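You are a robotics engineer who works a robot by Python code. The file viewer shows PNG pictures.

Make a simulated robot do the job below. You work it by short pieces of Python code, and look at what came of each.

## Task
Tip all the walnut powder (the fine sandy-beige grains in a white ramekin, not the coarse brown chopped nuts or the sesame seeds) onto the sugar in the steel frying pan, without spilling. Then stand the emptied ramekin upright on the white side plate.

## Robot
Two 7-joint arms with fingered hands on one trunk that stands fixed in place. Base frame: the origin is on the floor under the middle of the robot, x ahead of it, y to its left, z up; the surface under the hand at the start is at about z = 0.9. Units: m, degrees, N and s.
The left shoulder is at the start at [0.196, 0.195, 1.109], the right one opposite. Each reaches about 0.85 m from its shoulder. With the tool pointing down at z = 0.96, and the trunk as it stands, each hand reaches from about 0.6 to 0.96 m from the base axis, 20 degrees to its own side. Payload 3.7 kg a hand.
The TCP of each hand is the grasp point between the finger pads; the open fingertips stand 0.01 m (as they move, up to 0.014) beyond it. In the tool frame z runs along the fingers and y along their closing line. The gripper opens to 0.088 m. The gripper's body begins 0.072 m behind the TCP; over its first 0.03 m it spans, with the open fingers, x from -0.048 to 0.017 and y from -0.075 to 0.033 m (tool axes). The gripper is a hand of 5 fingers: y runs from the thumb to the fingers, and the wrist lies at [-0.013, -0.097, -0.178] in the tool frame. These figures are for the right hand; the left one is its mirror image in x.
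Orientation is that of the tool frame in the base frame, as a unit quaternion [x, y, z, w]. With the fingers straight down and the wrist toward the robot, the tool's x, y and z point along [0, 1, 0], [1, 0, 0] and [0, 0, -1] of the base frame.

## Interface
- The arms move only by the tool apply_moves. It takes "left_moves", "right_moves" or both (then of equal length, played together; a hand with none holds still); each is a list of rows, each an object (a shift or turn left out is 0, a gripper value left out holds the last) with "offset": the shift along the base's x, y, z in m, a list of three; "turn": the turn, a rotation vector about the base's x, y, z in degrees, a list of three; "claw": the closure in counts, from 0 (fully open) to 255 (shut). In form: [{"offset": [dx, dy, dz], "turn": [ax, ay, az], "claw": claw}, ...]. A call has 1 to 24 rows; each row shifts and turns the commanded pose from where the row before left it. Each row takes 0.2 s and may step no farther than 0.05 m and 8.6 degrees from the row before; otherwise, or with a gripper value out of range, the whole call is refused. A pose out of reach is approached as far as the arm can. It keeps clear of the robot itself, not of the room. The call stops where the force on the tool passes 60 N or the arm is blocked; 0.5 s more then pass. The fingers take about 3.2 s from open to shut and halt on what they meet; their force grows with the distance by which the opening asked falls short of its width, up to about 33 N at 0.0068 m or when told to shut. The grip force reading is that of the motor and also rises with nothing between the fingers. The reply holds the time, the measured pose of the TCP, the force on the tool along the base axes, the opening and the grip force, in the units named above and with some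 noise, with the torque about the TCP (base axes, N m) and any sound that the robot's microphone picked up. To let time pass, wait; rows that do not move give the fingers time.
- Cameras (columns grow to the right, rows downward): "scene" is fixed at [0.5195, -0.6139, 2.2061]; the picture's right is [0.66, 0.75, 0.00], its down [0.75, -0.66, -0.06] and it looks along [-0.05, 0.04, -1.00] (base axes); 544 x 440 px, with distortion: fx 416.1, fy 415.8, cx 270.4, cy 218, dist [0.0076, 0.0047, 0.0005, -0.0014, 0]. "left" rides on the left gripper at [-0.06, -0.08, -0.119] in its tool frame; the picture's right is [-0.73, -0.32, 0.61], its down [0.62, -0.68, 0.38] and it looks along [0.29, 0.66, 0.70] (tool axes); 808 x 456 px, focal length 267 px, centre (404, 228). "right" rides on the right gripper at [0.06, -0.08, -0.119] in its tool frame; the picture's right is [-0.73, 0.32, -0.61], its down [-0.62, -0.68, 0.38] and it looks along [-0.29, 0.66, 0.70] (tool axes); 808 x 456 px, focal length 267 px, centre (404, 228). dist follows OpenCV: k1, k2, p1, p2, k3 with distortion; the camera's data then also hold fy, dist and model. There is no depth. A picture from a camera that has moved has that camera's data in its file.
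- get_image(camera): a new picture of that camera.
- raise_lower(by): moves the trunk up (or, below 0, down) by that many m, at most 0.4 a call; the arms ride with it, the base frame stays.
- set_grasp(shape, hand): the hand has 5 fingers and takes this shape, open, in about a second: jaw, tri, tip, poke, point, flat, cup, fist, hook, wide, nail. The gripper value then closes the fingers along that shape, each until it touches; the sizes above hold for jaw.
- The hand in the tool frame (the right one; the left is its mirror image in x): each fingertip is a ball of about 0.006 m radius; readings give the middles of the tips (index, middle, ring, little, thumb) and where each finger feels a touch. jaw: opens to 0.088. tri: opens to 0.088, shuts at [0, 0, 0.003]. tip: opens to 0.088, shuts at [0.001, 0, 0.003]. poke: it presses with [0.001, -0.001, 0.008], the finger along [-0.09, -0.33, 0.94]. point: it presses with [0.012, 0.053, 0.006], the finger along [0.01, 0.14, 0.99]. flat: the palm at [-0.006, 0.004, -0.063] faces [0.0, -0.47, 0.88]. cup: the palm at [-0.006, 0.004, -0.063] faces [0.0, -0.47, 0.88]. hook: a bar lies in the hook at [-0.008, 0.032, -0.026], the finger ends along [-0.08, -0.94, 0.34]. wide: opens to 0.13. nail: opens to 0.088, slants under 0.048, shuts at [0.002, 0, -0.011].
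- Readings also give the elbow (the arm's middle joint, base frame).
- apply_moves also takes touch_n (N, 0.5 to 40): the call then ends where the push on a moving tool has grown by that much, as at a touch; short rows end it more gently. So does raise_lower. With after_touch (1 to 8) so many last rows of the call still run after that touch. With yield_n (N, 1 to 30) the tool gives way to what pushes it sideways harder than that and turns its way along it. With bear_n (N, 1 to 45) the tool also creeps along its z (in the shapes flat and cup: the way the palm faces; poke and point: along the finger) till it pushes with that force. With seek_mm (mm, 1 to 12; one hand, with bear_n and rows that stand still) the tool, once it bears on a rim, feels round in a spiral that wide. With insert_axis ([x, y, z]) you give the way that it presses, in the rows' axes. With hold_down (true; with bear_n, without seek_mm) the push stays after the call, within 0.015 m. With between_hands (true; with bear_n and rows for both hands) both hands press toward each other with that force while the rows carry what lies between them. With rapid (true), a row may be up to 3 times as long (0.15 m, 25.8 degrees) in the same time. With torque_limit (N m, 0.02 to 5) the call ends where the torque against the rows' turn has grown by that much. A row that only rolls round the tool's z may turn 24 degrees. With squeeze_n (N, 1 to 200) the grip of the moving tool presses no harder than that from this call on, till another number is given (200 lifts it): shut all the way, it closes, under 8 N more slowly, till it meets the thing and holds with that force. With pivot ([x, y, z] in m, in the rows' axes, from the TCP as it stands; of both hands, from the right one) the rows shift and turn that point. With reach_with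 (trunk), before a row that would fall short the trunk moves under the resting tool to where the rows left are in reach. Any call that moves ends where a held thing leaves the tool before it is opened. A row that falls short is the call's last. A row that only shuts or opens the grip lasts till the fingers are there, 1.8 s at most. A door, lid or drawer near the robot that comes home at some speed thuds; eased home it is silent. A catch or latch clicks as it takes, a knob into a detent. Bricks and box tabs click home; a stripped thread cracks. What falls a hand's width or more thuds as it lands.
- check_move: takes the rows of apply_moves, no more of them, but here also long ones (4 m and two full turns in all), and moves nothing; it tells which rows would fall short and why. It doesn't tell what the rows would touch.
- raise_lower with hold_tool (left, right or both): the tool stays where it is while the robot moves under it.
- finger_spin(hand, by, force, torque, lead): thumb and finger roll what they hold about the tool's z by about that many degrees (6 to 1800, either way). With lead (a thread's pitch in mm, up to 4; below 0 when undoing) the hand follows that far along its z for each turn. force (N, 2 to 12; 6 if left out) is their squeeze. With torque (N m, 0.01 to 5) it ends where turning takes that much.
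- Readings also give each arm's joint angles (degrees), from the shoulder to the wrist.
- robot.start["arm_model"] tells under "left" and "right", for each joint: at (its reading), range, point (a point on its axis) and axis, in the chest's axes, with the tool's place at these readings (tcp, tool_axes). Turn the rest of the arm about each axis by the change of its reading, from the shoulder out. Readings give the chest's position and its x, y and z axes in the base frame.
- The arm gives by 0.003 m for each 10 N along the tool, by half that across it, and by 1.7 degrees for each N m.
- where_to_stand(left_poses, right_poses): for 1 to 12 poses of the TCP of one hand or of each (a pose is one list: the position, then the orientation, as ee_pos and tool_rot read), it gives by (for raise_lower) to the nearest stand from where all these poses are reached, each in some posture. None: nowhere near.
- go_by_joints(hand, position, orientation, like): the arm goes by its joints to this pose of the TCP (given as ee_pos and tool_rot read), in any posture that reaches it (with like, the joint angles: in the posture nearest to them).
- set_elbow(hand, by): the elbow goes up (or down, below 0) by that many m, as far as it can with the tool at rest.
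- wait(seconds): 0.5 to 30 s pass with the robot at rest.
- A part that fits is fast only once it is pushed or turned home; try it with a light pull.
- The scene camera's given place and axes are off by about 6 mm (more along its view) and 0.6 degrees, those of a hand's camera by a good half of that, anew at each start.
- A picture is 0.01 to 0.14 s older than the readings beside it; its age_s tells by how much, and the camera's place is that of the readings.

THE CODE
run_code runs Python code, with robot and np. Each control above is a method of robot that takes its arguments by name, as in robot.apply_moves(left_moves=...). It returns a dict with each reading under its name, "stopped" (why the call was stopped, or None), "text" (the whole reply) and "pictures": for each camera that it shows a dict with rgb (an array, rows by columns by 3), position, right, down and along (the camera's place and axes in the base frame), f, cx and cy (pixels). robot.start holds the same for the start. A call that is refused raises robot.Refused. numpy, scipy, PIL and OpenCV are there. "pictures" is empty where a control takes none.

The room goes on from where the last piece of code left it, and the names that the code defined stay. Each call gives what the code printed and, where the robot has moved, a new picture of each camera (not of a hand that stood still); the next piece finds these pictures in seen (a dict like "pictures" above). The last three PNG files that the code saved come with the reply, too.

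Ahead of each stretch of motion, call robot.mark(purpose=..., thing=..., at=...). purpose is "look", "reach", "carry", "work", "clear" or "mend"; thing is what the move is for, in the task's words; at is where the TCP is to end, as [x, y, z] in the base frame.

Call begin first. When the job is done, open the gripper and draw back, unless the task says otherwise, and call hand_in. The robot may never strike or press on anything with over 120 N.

Request:
begin()

```text
The code runs in /workdir/runs/start0.
time_s: 0.0
left_ee_pos: [0.5534, -0.0746, 1.335]
left_tool_rot: [0.707, 0.707, -0.001, -0.001]
left_ft_force: [-0.4, -0.8, -0.3]
left_wrist_torque: [0.0, 0.01, 0.0]
left_opening: 0.0874
left_finger_force: 0.1
left_shape: jaw
left_fingertips: [[-0.0047, 0.0491, 0.002], [0.009, 0.0499, 0.0029], [0.0232, 0.0496, 0.0001], [0.0353, 0.047, -0.0157], [0.0002, -0.0499, 0.0009]]
left_joint angles: [160.9, 4.1, -65.4, 74.9, 87.6, -115.2, 71.3]
left_elbow: [0.4382, 0.1917, 1.3376]
right_ee_pos: [0.3255, -0.4609, 1.361]
right_tool_rot: [0.707, 0.707, 0.001, 0.0]
right_ft_force: [-0.1, 0.5, -0.1]
right_wrist_torque: [-0.02, 0.05, 0.01]
right_opening: 0.0877
right_finger_force: 0.0
right_shape: jaw
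right_fingertips: [[0.004, 0.0491, 0.0021], [-0.0089, 0.0499, 0.0039], [-0.0232, 0.0506, -0.0001], [-0.0363, 0.0474, -0.0155], [-0.0002, -0.0501, 0.001]]
right_joint angles: [75.1, 127.8, 8.8, 84.6, 127.7, -108.6, 1.1]
right_elbow: [0.0691, -0.4554, 1.2747]
trunk travel left (down, up): [-0.134, 0.281]
chest position: [0.1792, 0.0001, 1.1186]
chest axes: [[0.8681, 0.0002, -0.4964], [-0.0002, 1.0, 0.0], [0.4964, 0.0001, 0.8681]]
at 0 s; pictures: scene, right, left
```

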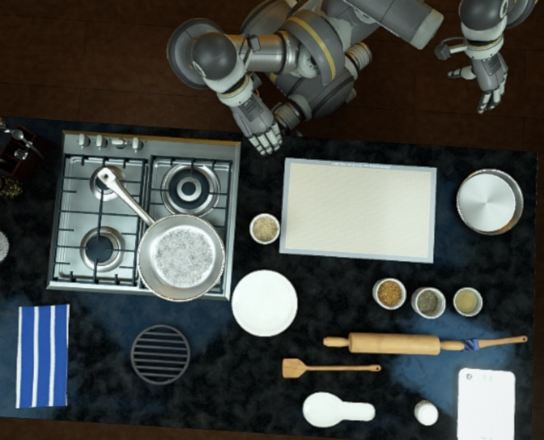

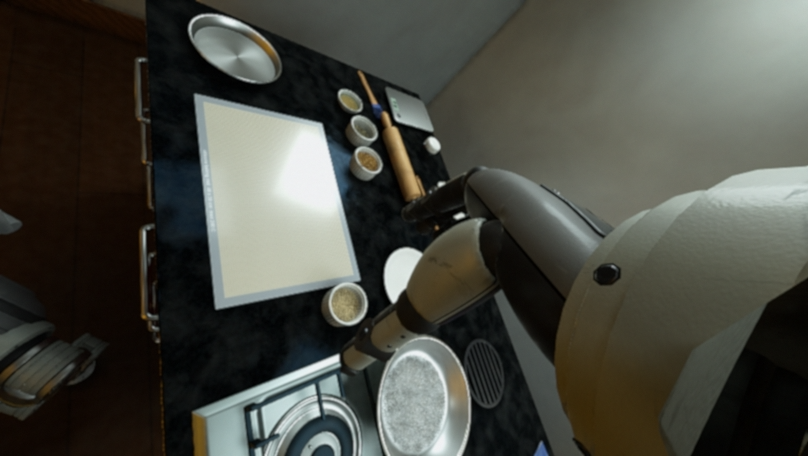

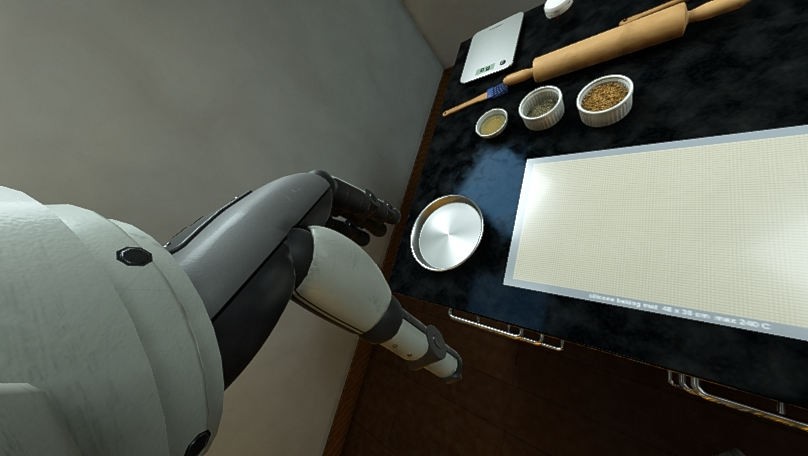

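```python
from PIL import Image
import cv2, json
S=robot.start
print(S.keys())
print(S['arm_model'])
P0=S['pictures']
for k,p in P0.items():
    print(k,{a:(b if a!='rgb' else b.shape) for a,b in p.items()})
def crop(p,box,s,name):
    im=Image.fromarray(np.asarray(p['rgb'] if isinstance(p,dict) else p).astype(np.uint8)).crop(box)
    im=im.resize((im.width*s,im.height*s),Image.BICUBIC); im.save(name)
crop(P0['scene'],(0,0,544,440),3,'a.png')
crop(P0['right'],(290,70,450,340),5,'b.png')
crop(P0['left'],(460,60,650,150),7,'c.png')
```

```text
dict_keys(['stopped', 'text', 'time_s', 'left_ee_pos', 'left_tool_rot', 'left_ft_force', 'left_wrist_torque', 'left_opening', 'left_finger_force', 'left_shape', 'left_fingertips', 'left_joint angles', 'left_elbow', 'right_ee_pos', 'right_tool_rot', 'right_ft_force', 'right_wrist_torque', 'right_opening', 'right_finger_force', 'right_shape', 'right_fingertips', 'right_joint angles', 'right_elbow', 'trunk travel left (down, up)', 'chest position', 'chest axes', 'pictures', 'arm_model'])
{'left': {'at': [160.93, 4.09, -65.41, 74.92, 87.56, -115.17, 71.28], 'range': [[-66.0, 170.0], [-23.0, 147.0], [-147.0, 147.0], [2.0, 144.0], [-164.0, 164.0], [-115.0, 115.0], [-172.0, 172.0]], 'point': [[0.02, 0.125, 0.0], [0.02, 0.195, 0.0], [0.0525, 0.2021, 0.0941], [0.1173, 0.1915, 0.3196], [0.1027, 0.1164, 0.3882], [0.0453, -0.0627, 0.4792], [0.0958, -0.0626, 0.4575]], 'axis': [[0.0, -1.0, 0.0], [-0.9451, 0.0, 0.3268], [-0.3259, -0.0713, -0.9427], [0.8691, -0.4151, -0.2691], [0.2746, 0.8572, -0.4356], [-0.3741, -0.3221, -0.8696], [-0.9185, -0.0009, 0.3955]], 'slides': [False, False, False, False, False, False, False], 'tcp': [0.2176, -0.0751, 0.3728], 'tool_axes': [[-0.0013, 1.0, -0.0008], [0.8686, 0.0016, 0.4955], [0.4955, 0.0, -0.8686]]}, 'right':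 {'at': [75.12, 127.81, 8.78, 84.64, 127.69, -108.6, 1.15], 'range': [[-66.0, 170.0], [-23.0, 147.0], [-147.0, 147.0], [2.0, 144.0], [-164.0, 164.0], [-115.0, 115.0], [-172.0, 172.0]], 'point': [[0.02, -0.125, 0.0], [0.02, -0.195, 0.0], [-0.0392, -0.2739, 0.0157], [-0.1731, -0.4551, 0.082], [-0.1832, -0.4771, 0.1819], [-0.1662, -0.4731, 0.39], [-0.1156, -0.473, 0.3683]], 'axis': [[0.0, -1.0, 0.0], [-0.2568, 0.0, -0.9665], [-0.5925, -0.79, 0.1574], [-0.7938, 0.6059, 0.0531], [0.0813, 0.0193, 0.9965], [0.0084, -0.9998, 0.0187], [0.9187, 0.0004, -0.3951]], 'slides': [False, False, False, False, False, False, False], 'tcp': [0.0061, -0.4604, 0.2837], 'tool_axes': [[-0.0005, 1.0, -0.0003], [0.8684, 0.0006, 0.4959], [0.4959, 0.0, -0.8684]]}}
scene {'position': array([ 0.5195, -0.6139,  2.2061]), 'right': array([0.661 , 0.7504, 0.    ]), 'down': array([ 0.749 , -0.6598, -0.0602]), 'along': array([-0.0452,  0.0398, -0.9982]), 'f': 416.1, 'cx': 270.4, 'cy': 218.0, 'fy': 415.8, 'dist': array([ 0.0076,  0.0047,  0.0005, -0.0014,  0.    ]), 'model': 'radial', 'age_s': 0.122, 'rgb': (440, 544, 3)}
right {'position': array([ 0.2462, -0.4009,  1.4832]), 'right': array([ 0.3247, -0.7258,  0.6064]), 'down': array([-0.6805, -0.6246, -0.3832]), 'along': array([ 0.6569, -0.2883, -0.6967]), 'f': 267.0, 'cx': 404.0, 'cy': 228.0, 'age_s': 0.124, 'rgb': (456, 808, 3)}
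left {'position': array([ 0.475 , -0.1371,  1.4531]), 'right': array([-0.3232, -0.7253, -0.6078]), 'down': array([-0.6825,  0.6236, -0.3812]), 'along': array([ 0.6555,  0.2916, -0.6965]), 'f': 267.0, 'cx': 404.0, 'cy': 228.0, 'age_s': 0.105, 'rgb': (456, 808, 3)}
at 0 s; pictures: a.png, b.png, c.png
```

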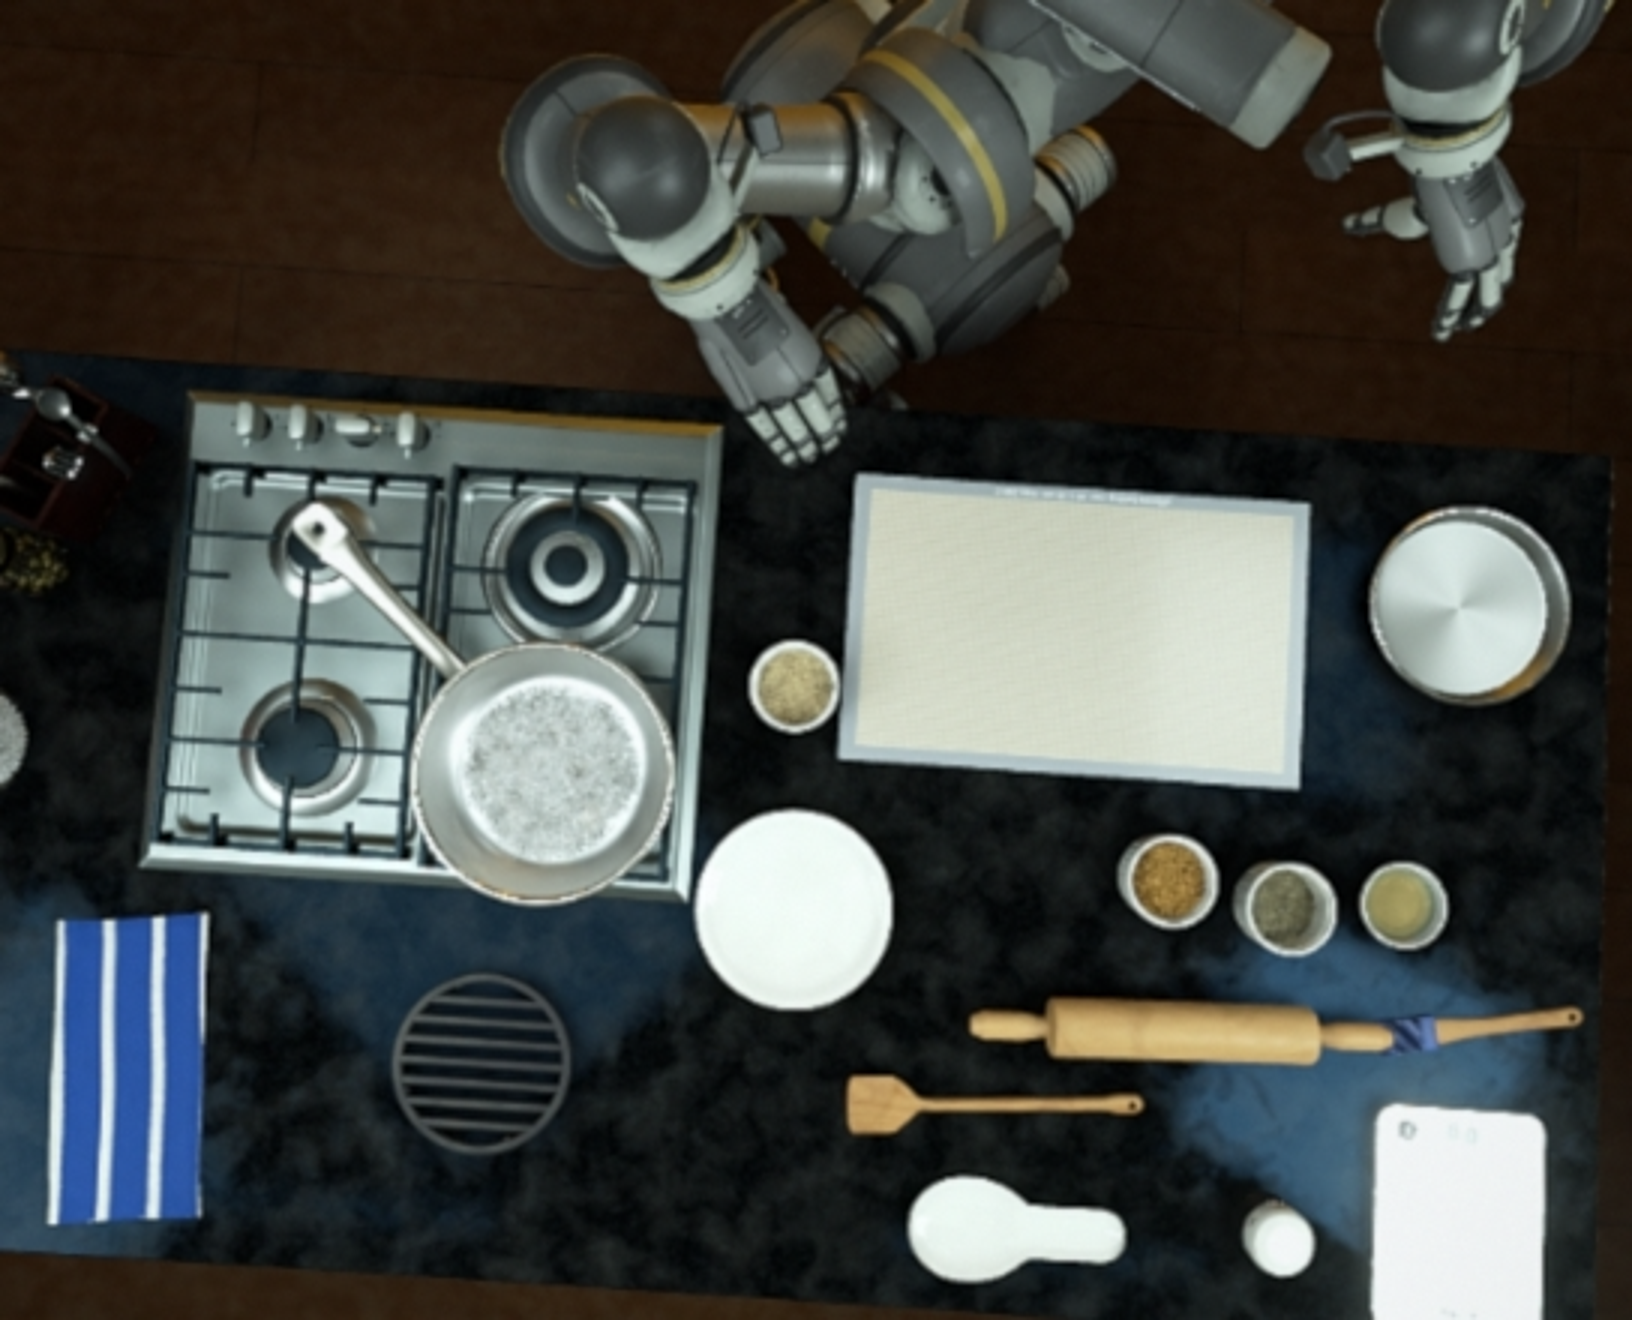

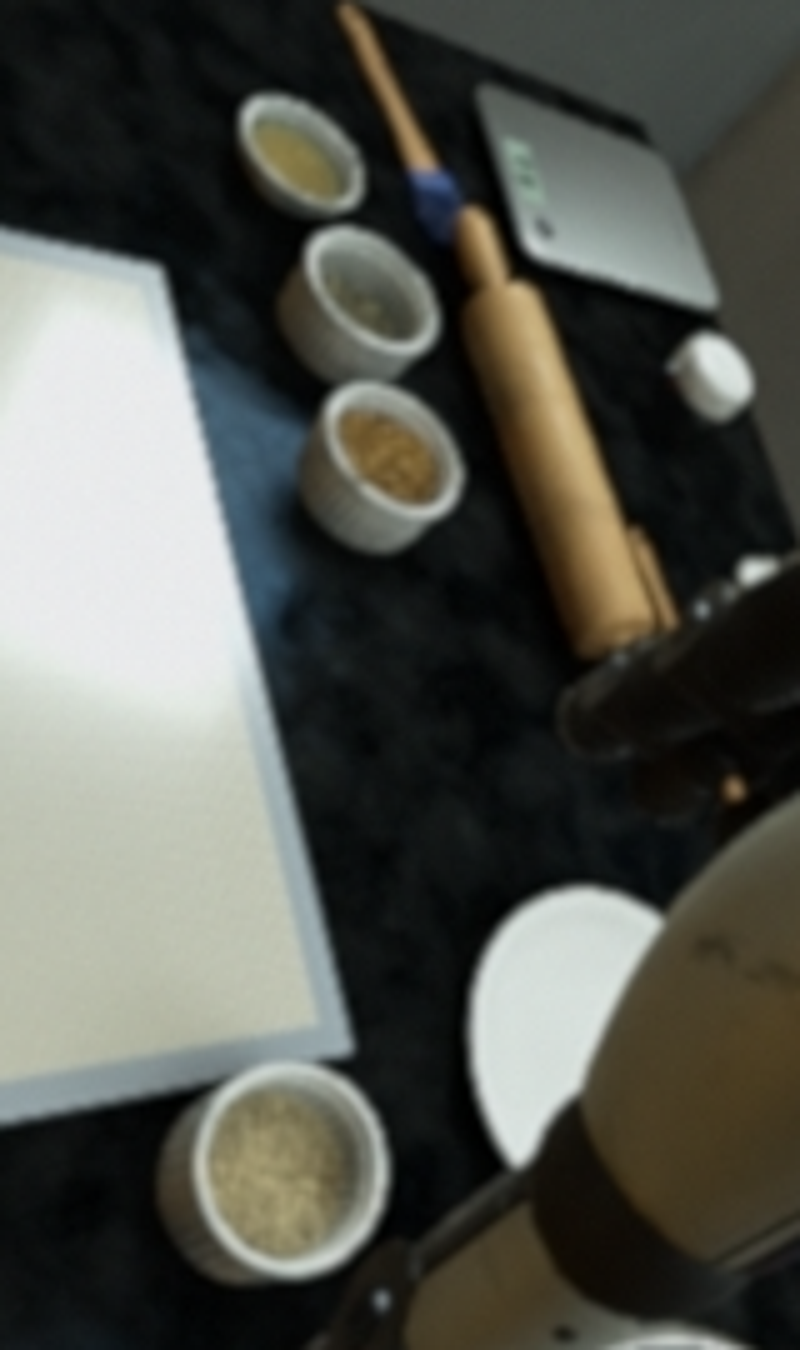

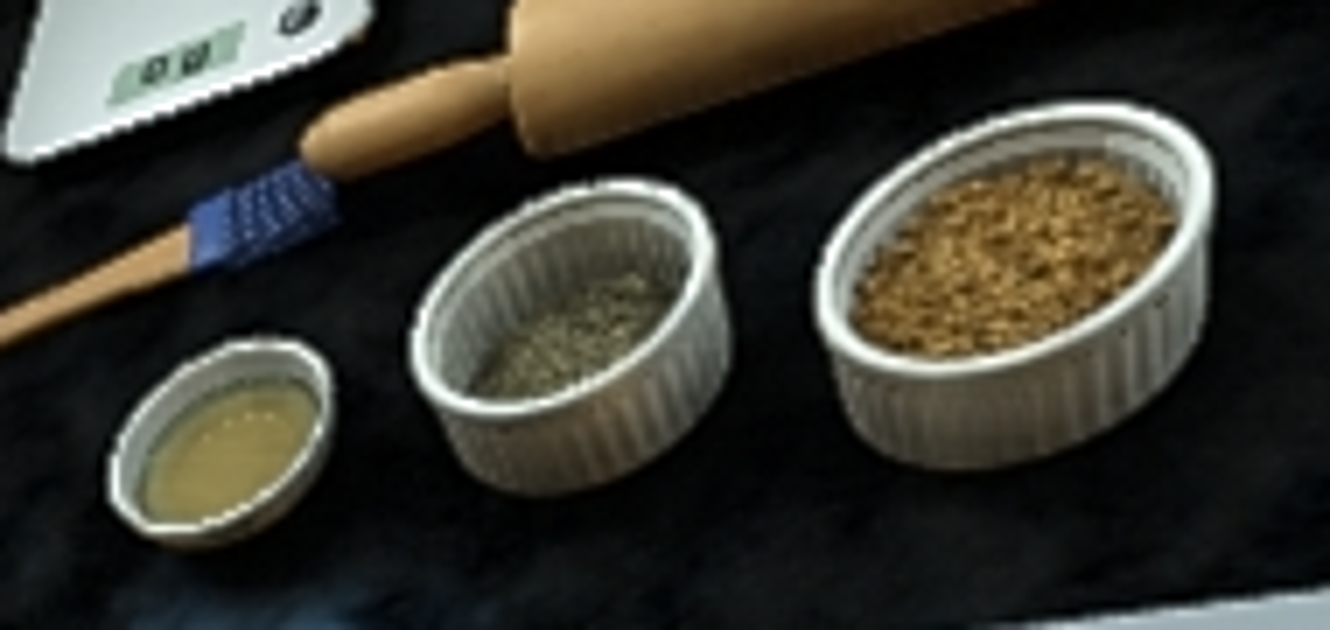

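```python
from scipy.spatial.transform import Rotation as R
from scipy.optimize import least_squares
def proj(p,X):
    X=np.atleast_2d(X)-p['position']
    x=X@p['right']/(X@p['along']); y=X@p['down']/(X@p['along'])
    if 'dist' in p:
        k1,k2,p1,p2,k3=p['dist']; r2=x*x+y*y
        g=1+k1*r2+k2*r2**2+k3*r2**3
        x,y=x*g+2*p1*x*y+p2*(r2+2*x*x), y*g+p1*(r2+2*y*y)+2*p2*x*y
    return np.stack([p['cx']+p['f']*x,p['cy']+p.get('fy',p['f'])*y],1)
def ray(p,u,v):
    x=(u-p['cx'])/p['f']; y=(v-p['cy'])/p.get('fy',p['f'])
    if 'dist' in p:
        K=np.array([[p['f'],0,p['cx']],[0,p['fy'],p['cy']],[0,0,1]])
        x,y=cv2.undistortPoints(np.array([[[u,v]]],float),K,p['dist'])[0,0]
    d=p['along']+x*p['right']+y*p['down']; return d/np.linalg.norm(d)
def hit(p,u,v,z):
    d=ray(p,u,v); return p['position']+d*(z-p['position'][2])/d[2]
def tri(obs):
    A=np.zeros((3,3));b=np.zeros(3)
    for p,u,v in obs:
        d=ray(p,u,v);M=np.eye(3)-np.outer(d,d);A+=M;b+=M@p['position']
    X=np.linalg.solve(A,b)
    return X,[np.round(proj(p,X)[0]-[u,v],1) for p,u,v in obs]
def avg(cam,n=6):
    ims=[robot.get_image(camera=cam)['pictures'][cam] for i in range(n)]
    p=dict(ims[-1]); p['rgb']=np.mean([i['rgb'] for i in ims],0)
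    for k in ['position','right','down','along']: p[k]=np.mean([i[k] for i in ims],0)
    return p
A0={c:avg(c) for c in ['scene','right','left']}
for k,p in A0.items(): print(k,p['position'],p['along'])
crop(A0['scene'],(125,200,310,345),7,'a.png')
crop(A0['right'],(310,240,480,456),6,'b.png')
crop(A0['scene'],(365,270,490,325),10,'c.png')
sc,rc,lc=A0['scene'],A0['right'],A0['left']
print(tri([(sc,285.2,157.2),(rc,215,309)]))
print(tri([(sc,279,252.6),(rc,360.5,281)]))
print(tri([(sc,436.5,167.6),(rc,194,94),(lc,503,285)]))
print(tri([(sc,433,262.6),(rc,322.5,122.5),(lc,526.5,158.5)]))
```

```text
scene [ 0.5195 -0.6139  2.2061] [-0.0452  0.0398 -0.9982]
right [ 0.2462 -0.4009  1.4832] [ 0.6569 -0.2883 -0.6967]
left [ 0.475  -0.1371  1.4531] [ 0.6555  0.2916 -0.6965]
(array([ 0.34810257, -0.39054239,  0.89207354]), [array([ 2.2, -0.7]), array([2.2, 3.6])])
(array([ 0.56369125, -0.6078202 ,  0.8861341 ]), [array([ 2.1, -0.3]), array([1. , 2.4])])
(array([ 0.68856143, -0.0526181 ,  0.89900003]), [array([ 1.9, -1.6]), array([2.8, 2.2]), array([1.1, 0.3])])
(array([ 0.90202301, -0.26522505,  0.90314822]), [array([ 2.4, -1.3]), array([1.9, 1.9]), array([0.9, 0.5])])
at 0 s; pictures: a.png, b.png, c.png
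```

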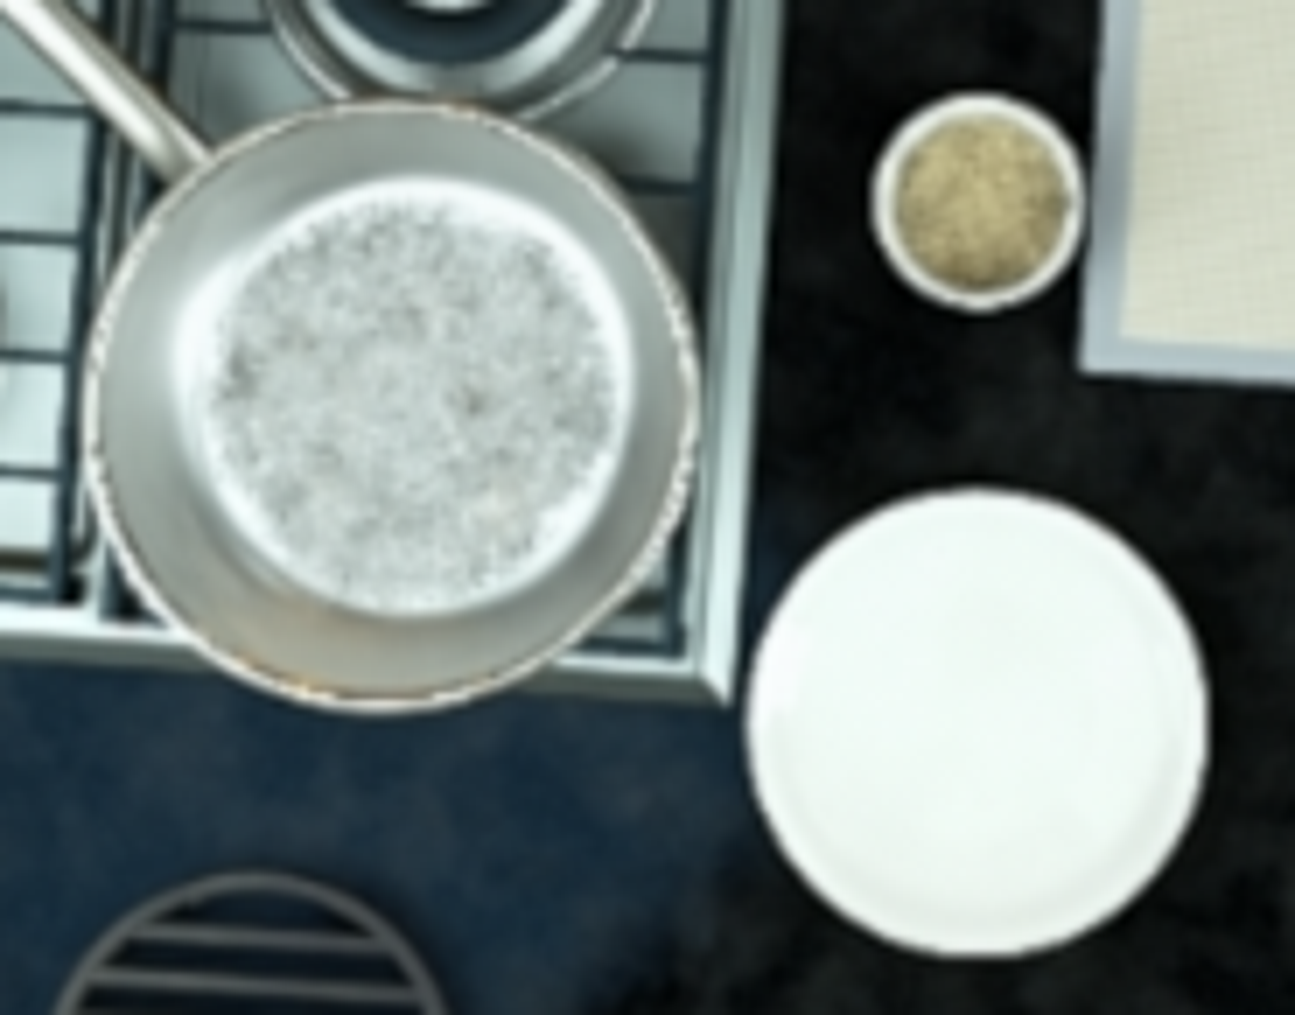

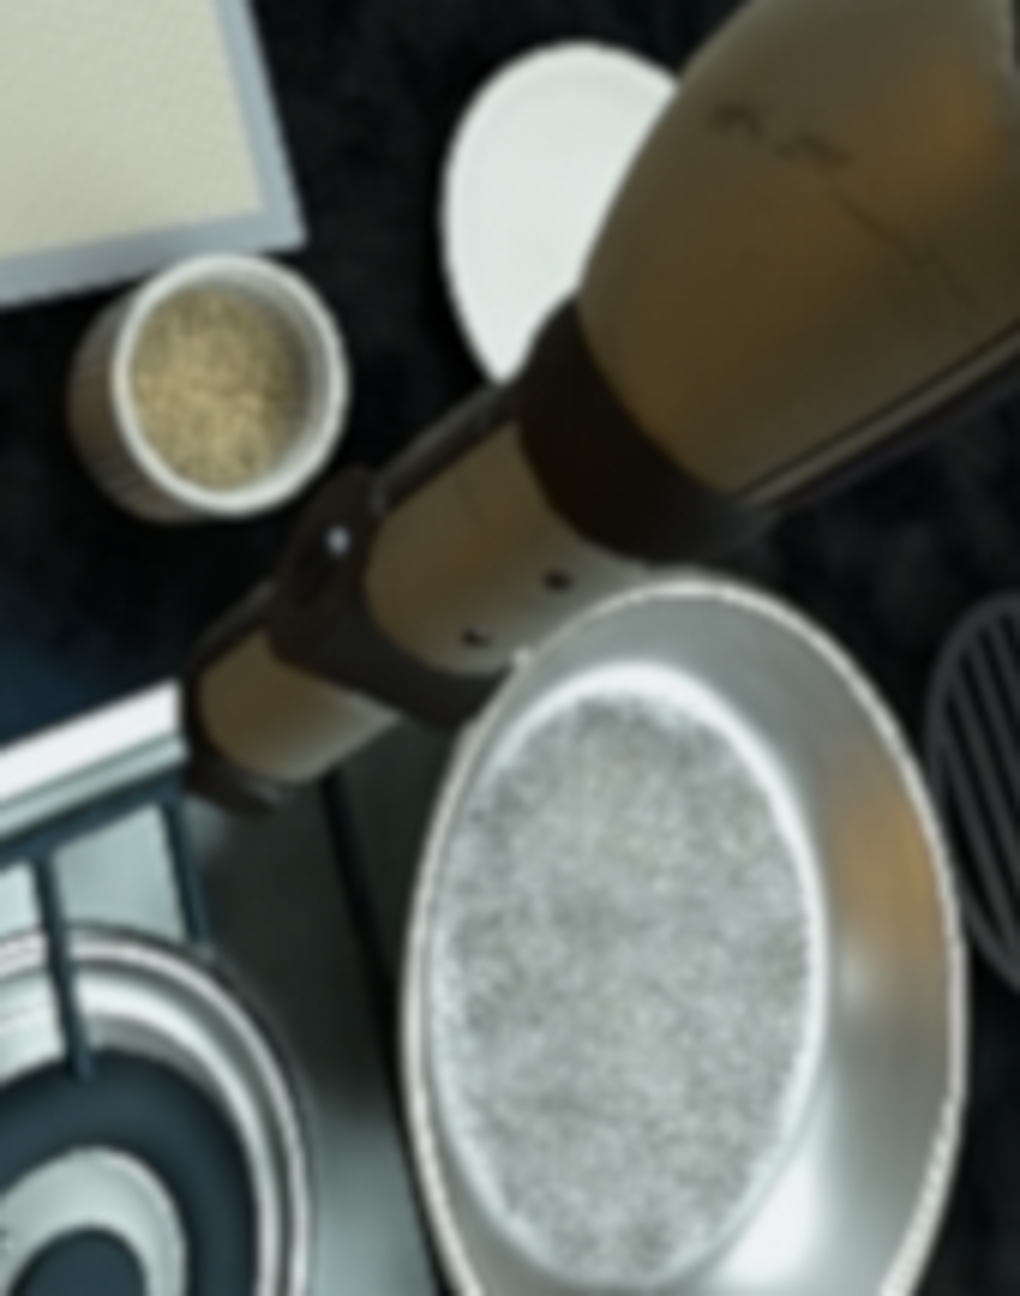

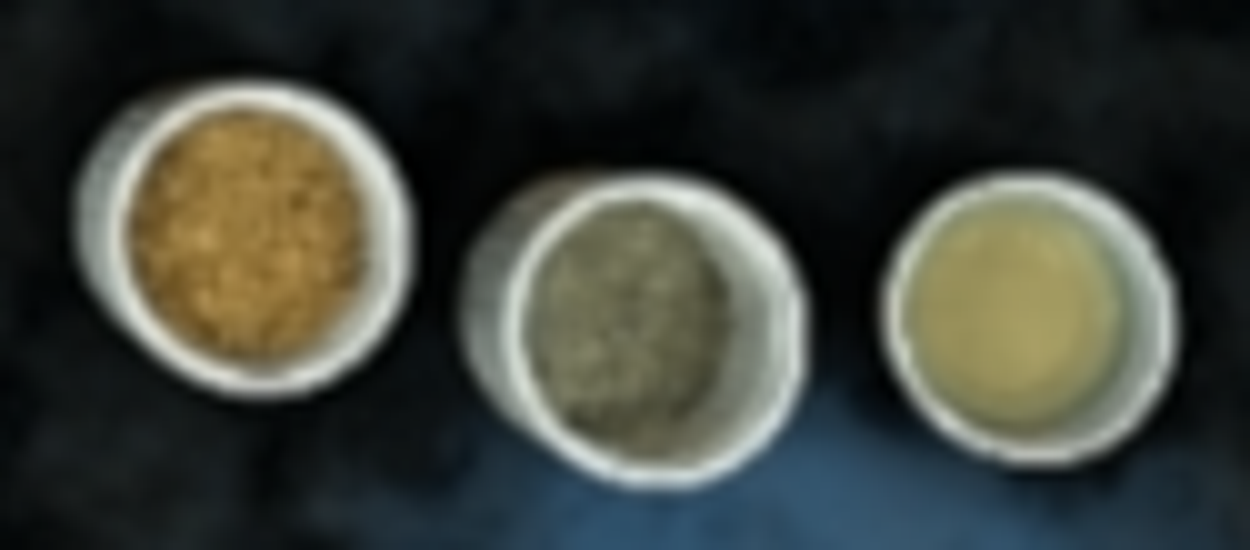

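```python
from scipy.ndimage import map_coordinates
def uv(box,s,pts): return [(box[0]+(x+0.5)/s-0.5, box[1]+(y+0.5)/s-0.5) for x,y in pts]
crop(rc,(180,80,380,330),6,'a.png')
crop(lc,(400,140,560,300),7,'b.png')
crop(sc,(270,145,450,275),7,'c.png')
for nm,c,r,zs in [('ram',(978,201),108,(0.94,0.95,0.96)),('pan',(392,406),308,(0.98,1.0,1.02)),('plate',(977,723),234,(0.91,0.92)),('panfloor',(410,397),222,(0.94,0.96))]:
    (u,v),=uv((125,200),7,[c])
    for z in zs:
        print(nm,hit(sc,u,v,z).round(4),np.linalg.norm(hit(sc,u+r/7,v,z)-hit(sc,u-r/7,v,z)).round(4))
```

```text
ram [ 0.4734 -0.5981  0.94  ] 0.0939
ram [ 0.4738 -0.5983  0.95  ] 0.0932
ram [ 0.4741 -0.5984  0.96  ] 0.0924
pan [ 0.3772 -0.8394  0.98  ] 0.2575
pan [ 0.3795 -0.8357  1.    ] 0.2533
pan [ 0.3819 -0.8321  1.02  ] 0.2491
plate [ 0.6448 -0.7499  0.91  ] 0.2059
plate [ 0.6438 -0.7488  0.92  ] 0.2044
panfloor [ 0.3748 -0.8384  0.94  ] 0.1917
panfloor [ 0.3771 -0.8349  0.96  ] 0.1887
at 0 s; pictures: a.png, b.png, c.png
```

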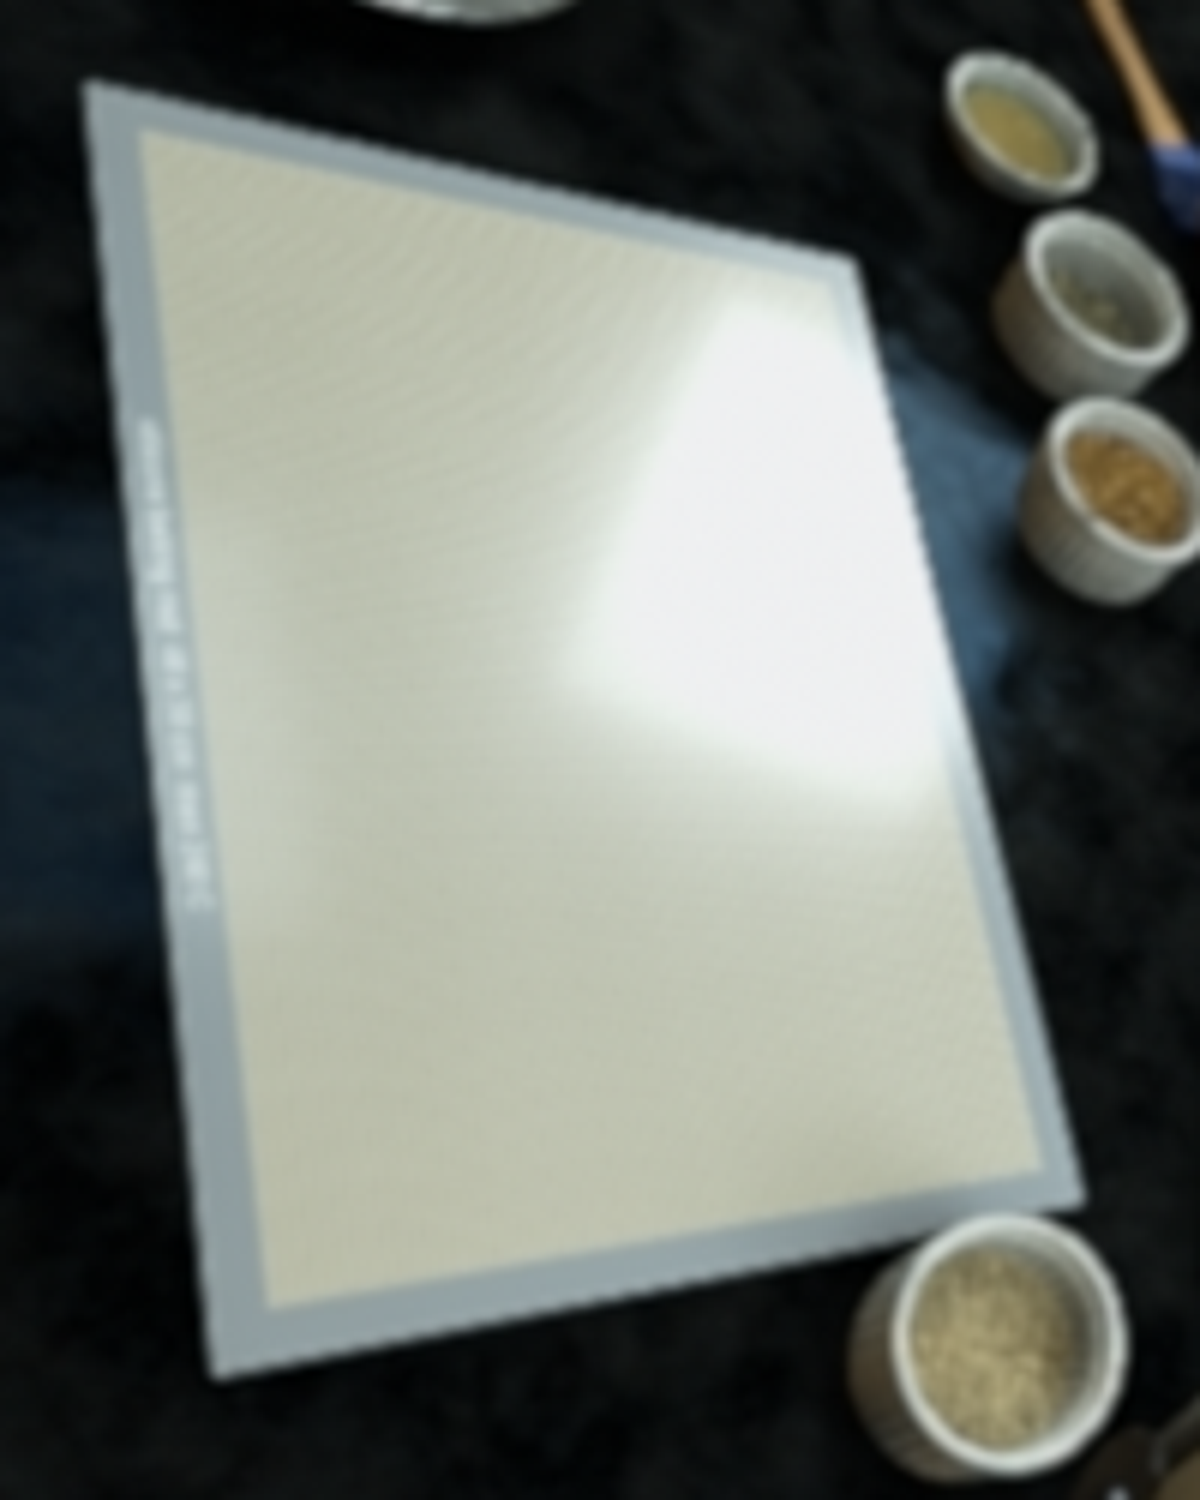

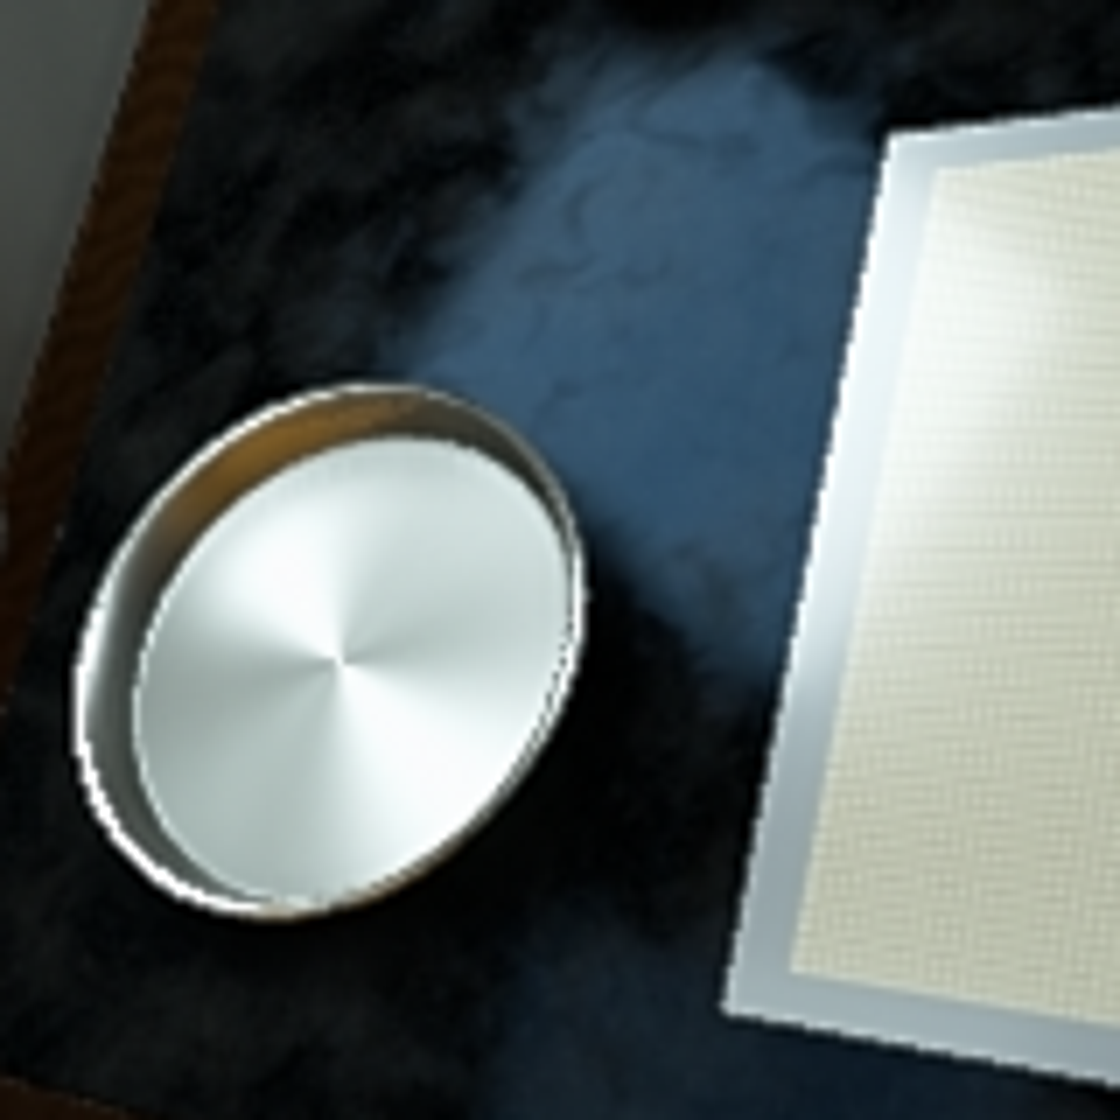

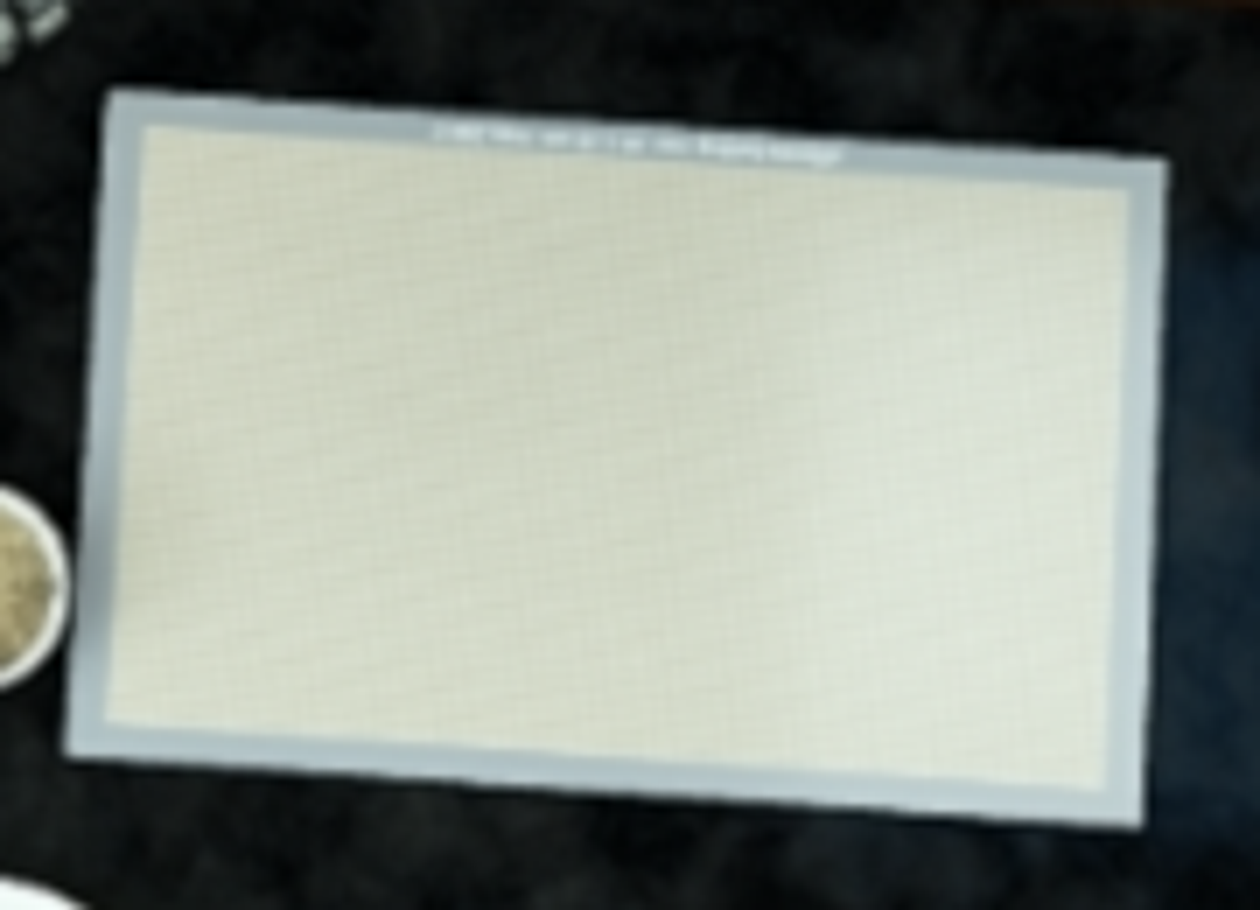

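```python
def adj(p,d):
    # d: camera-frame translation, camera-frame rotvec
    q=dict(p); M=np.stack([p['right'],p['down'],p['along']],1)
    q['position']=p['position']+M@d[:3]; M2=M@R.from_rotvec(d[3:]).as_matrix()
    q['right'],q['down'],q['along']=M2.T; return q
def circ(c,r,n=200):
    t=np.linspace(0,2*np.pi,n,endpoint=False); return np.array(c)+r*np.stack([np.cos(t),np.sin(t),0*t],1)
def cres(p,pts,c,r):
    Q=proj(p,circ(c,r,360)); out=[]
    for q in pts:
        i=np.argmin(((Q-q)**2).sum(1)); t=Q[(i+1)%360]-Q[i-1]; t/=np.linalg.norm(t)
        d=np.array(q)-Q[i]; out.append(d[0]*t[1]-d[1]*t[0])
    return np.array(out)
m_s=uv((270,145),7,[(107,88),(64,757),(1143,830),(1170,159)])
m_r=uv((180,80),6,[(211,1383),(1087,1203),(857,259),(82,77)])
m_l=uv((400,140),7,[(888,133),(722,1012)])
ram_s=uv((125,200),7,[(871,201),(1086,201),(978,92),(978,310),(902,125),(1054,277),(902,277),(1054,125)])
ram_r=uv((310,240),6,[(113,382),(347,382),(225,254),(230,518),(145,288),(315,295),(150,480),(316,473)])
pan_s=uv((125,200),7,[(84,415),(700,405),(400,98),(385,715),(175,627),(610,188),(612,622)])
pan_r=uv((310,240),6,[(402,1040),(967,990),(690,580),(525,655),(900,1290),(452,1290),(880,715),(440,795)])
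pl_s=uv((125,200),7,[(745,722),(1210,722),(978,487),(978,959),(812,557),(1143,888)])
pl_r=uv((310,240),6,[(580,42),(442,215),(495,378),(670,82),(478,95)])
pf_s=uv((125,200),7,[(415,174),(634,390),(420,618)])
pf_r=uv((310,240),6,[(630,660),(827,970),(775,765),(780,1190),(520,720)])
def res(x):
    s,r,l=adj(sc,x[:6]),adj(rc,x[6:12]),adj(lc,x[12:18])
    mx,my,mz,th,L,W=x[18:24]
    a=np.array([np.cos(th),np.sin(th),0]);b=np.array([np.sin(th),-np.cos(th),0]);o=np.array([mx,my,mz])
    C=np.array([o,o+W*b,o+W*b+L*a,o+L*a])
    e=[(proj(s,C)-m_s).ravel(),(proj(r,C)-m_r).ravel(),(proj(l,C[2:])-m_l).ravel()]
    for i,(ps,pr) in enumerate([(ram_s,ram_r),(pan_s,pan_r),(pl_s,pl_r),(pf_s,pf_r)]):
        y=x[24+4*i:28+4*i]; e+= [cres(s,ps,y[:3],y[3]),cres(r,pr,y[:3],y[3])]
    e=[np.concatenate(e)/0.35]
    sg=np.array([.004,.004,.008,.007,.007,.007])
    e+=[x[:6]/sg,x[6:12]/(sg*.55),x[12:18]/(sg*.55),[(mz-0.901)/0.004,(L-.48)/.002,(W-.30)/.002]]
    return np.concatenate(e)
x0=np.r_[np.zeros(18),.348,-.39,.9,.78,.48,.3,.474,-.598,.95,.046,.38,-.835,1.0,.127,.644,-.749,.92,.102,.377,-.835,.95,.095]
o=least_squares(res,x0,x_scale=0.01,diff_step=None)
np.set_printoptions(suppress=True,precision=4,linewidth=150)
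X=o.x;sd=np.sqrt(np.diag(np.linalg.inv(o.jac.T@o.jac)))
print(o.cost);print(X[:18].reshape(3,6));print(X[18:24]);print(X[24:].reshape(-1,4));print(sd[24:].reshape(-1,4))
scA=adj(sc,X[:6]);rcA=adj(rc,X[6:12]);lcA=adj(lc,X[12:18])
# similar ramekin (nuts) in left camera
nut_l=uv((460,60),7,[(815,300),(1216,180),(1095,100),(930,378),(930,155),(1120,315)])
nut_s=uv((365,270),10,[(108,235),(415,240),(255,79),(260,400)])
o2=least_squares(lambda y:np.r_[cres(lcA,nut_l,y[:3],y[3]),cres(scA,nut_s,y[:3],y[3])],[.88,-.43,.95,.046],x_scale=.01);print(o2.x,o2.fun)
bot=uv((460,60),7,[(960,470),(870,445),(1100,430),(1180,345)])
for z in (0.895,0.9,0.905): print([np.linalg.norm(hit(lcA,u,v,z)[:2]-o2.x[:2]).round(4) for u,v in bot])
for nm,u,v,z in [('hob corner',240.5,142,.905),('hob corner',229,300,.905),('grate',232,161,.945),('grate',222,292,.945),('handle end',105,172,1.03),('edge',300,137,.9),('edge',535,152,.9)]: print(nm,hit(scA,u,v,z))
```

```text
38.03883408982955
[[ 0.0037 -0.0025  0.0069  0.0024  0.0055 -0.002 ]
 [ 0.0023  0.0008  0.0024 -0.0025  0.0015 -0.001 ]
 [-0.0002  0.0013  0.0002 -0.0016  0.0005  0.0036]]
[ 0.3492 -0.389   0.9015  0.7844  0.4802  0.3012]
[[ 0.4767 -0.5861  0.9469  0.0464]
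 [ 0.3815 -0.824   0.993   0.1263]
 [ 0.646  -0.7344  0.92    0.1012]
 [ 0.3825 -0.819   0.9614  0.0937]]
[[0.0026 0.0022 0.003  0.0003]
 [0.0029 0.0028 0.0032 0.0006]
 [0.003  0.0027 0.0033 0.0005]
 [0.0029 0.003  0.0035 0.0007]]
[ 0.8716 -0.4315  0.9464  0.0457] [ 0.3616  0.1142 -0.2701 -0.0417  0.6465  0.2441  0.2118 -0.3953 -0.6    -0.6397]
[np.float64(0.0372), np.float64(0.0408), np.float64(0.0365), np.float64(0.0379)]
[np.float64(0.0409), np.float64(0.0422), np.float64(0.0402), np.float64(0.039)]
[np.float64(0.0447), np.float64(0.044), np.float64(0.044), np.float64(0.0405)]
hob corner [ 0.221  -0.4625  0.905 ]
hob corner [ 0.5696 -0.8126  0.905 ]
grate [ 0.2574 -0.525   0.945 ]
grate [ 0.5364 -0.8065  0.945 ]
handle end [ 0.0634 -0.8206  1.03  ]
edge [ 0.3318 -0.3095  0.9   ]
edge [0.8585 0.2186 0.9   ]
at 0 s; pictures: none, as the robot has not moved
```

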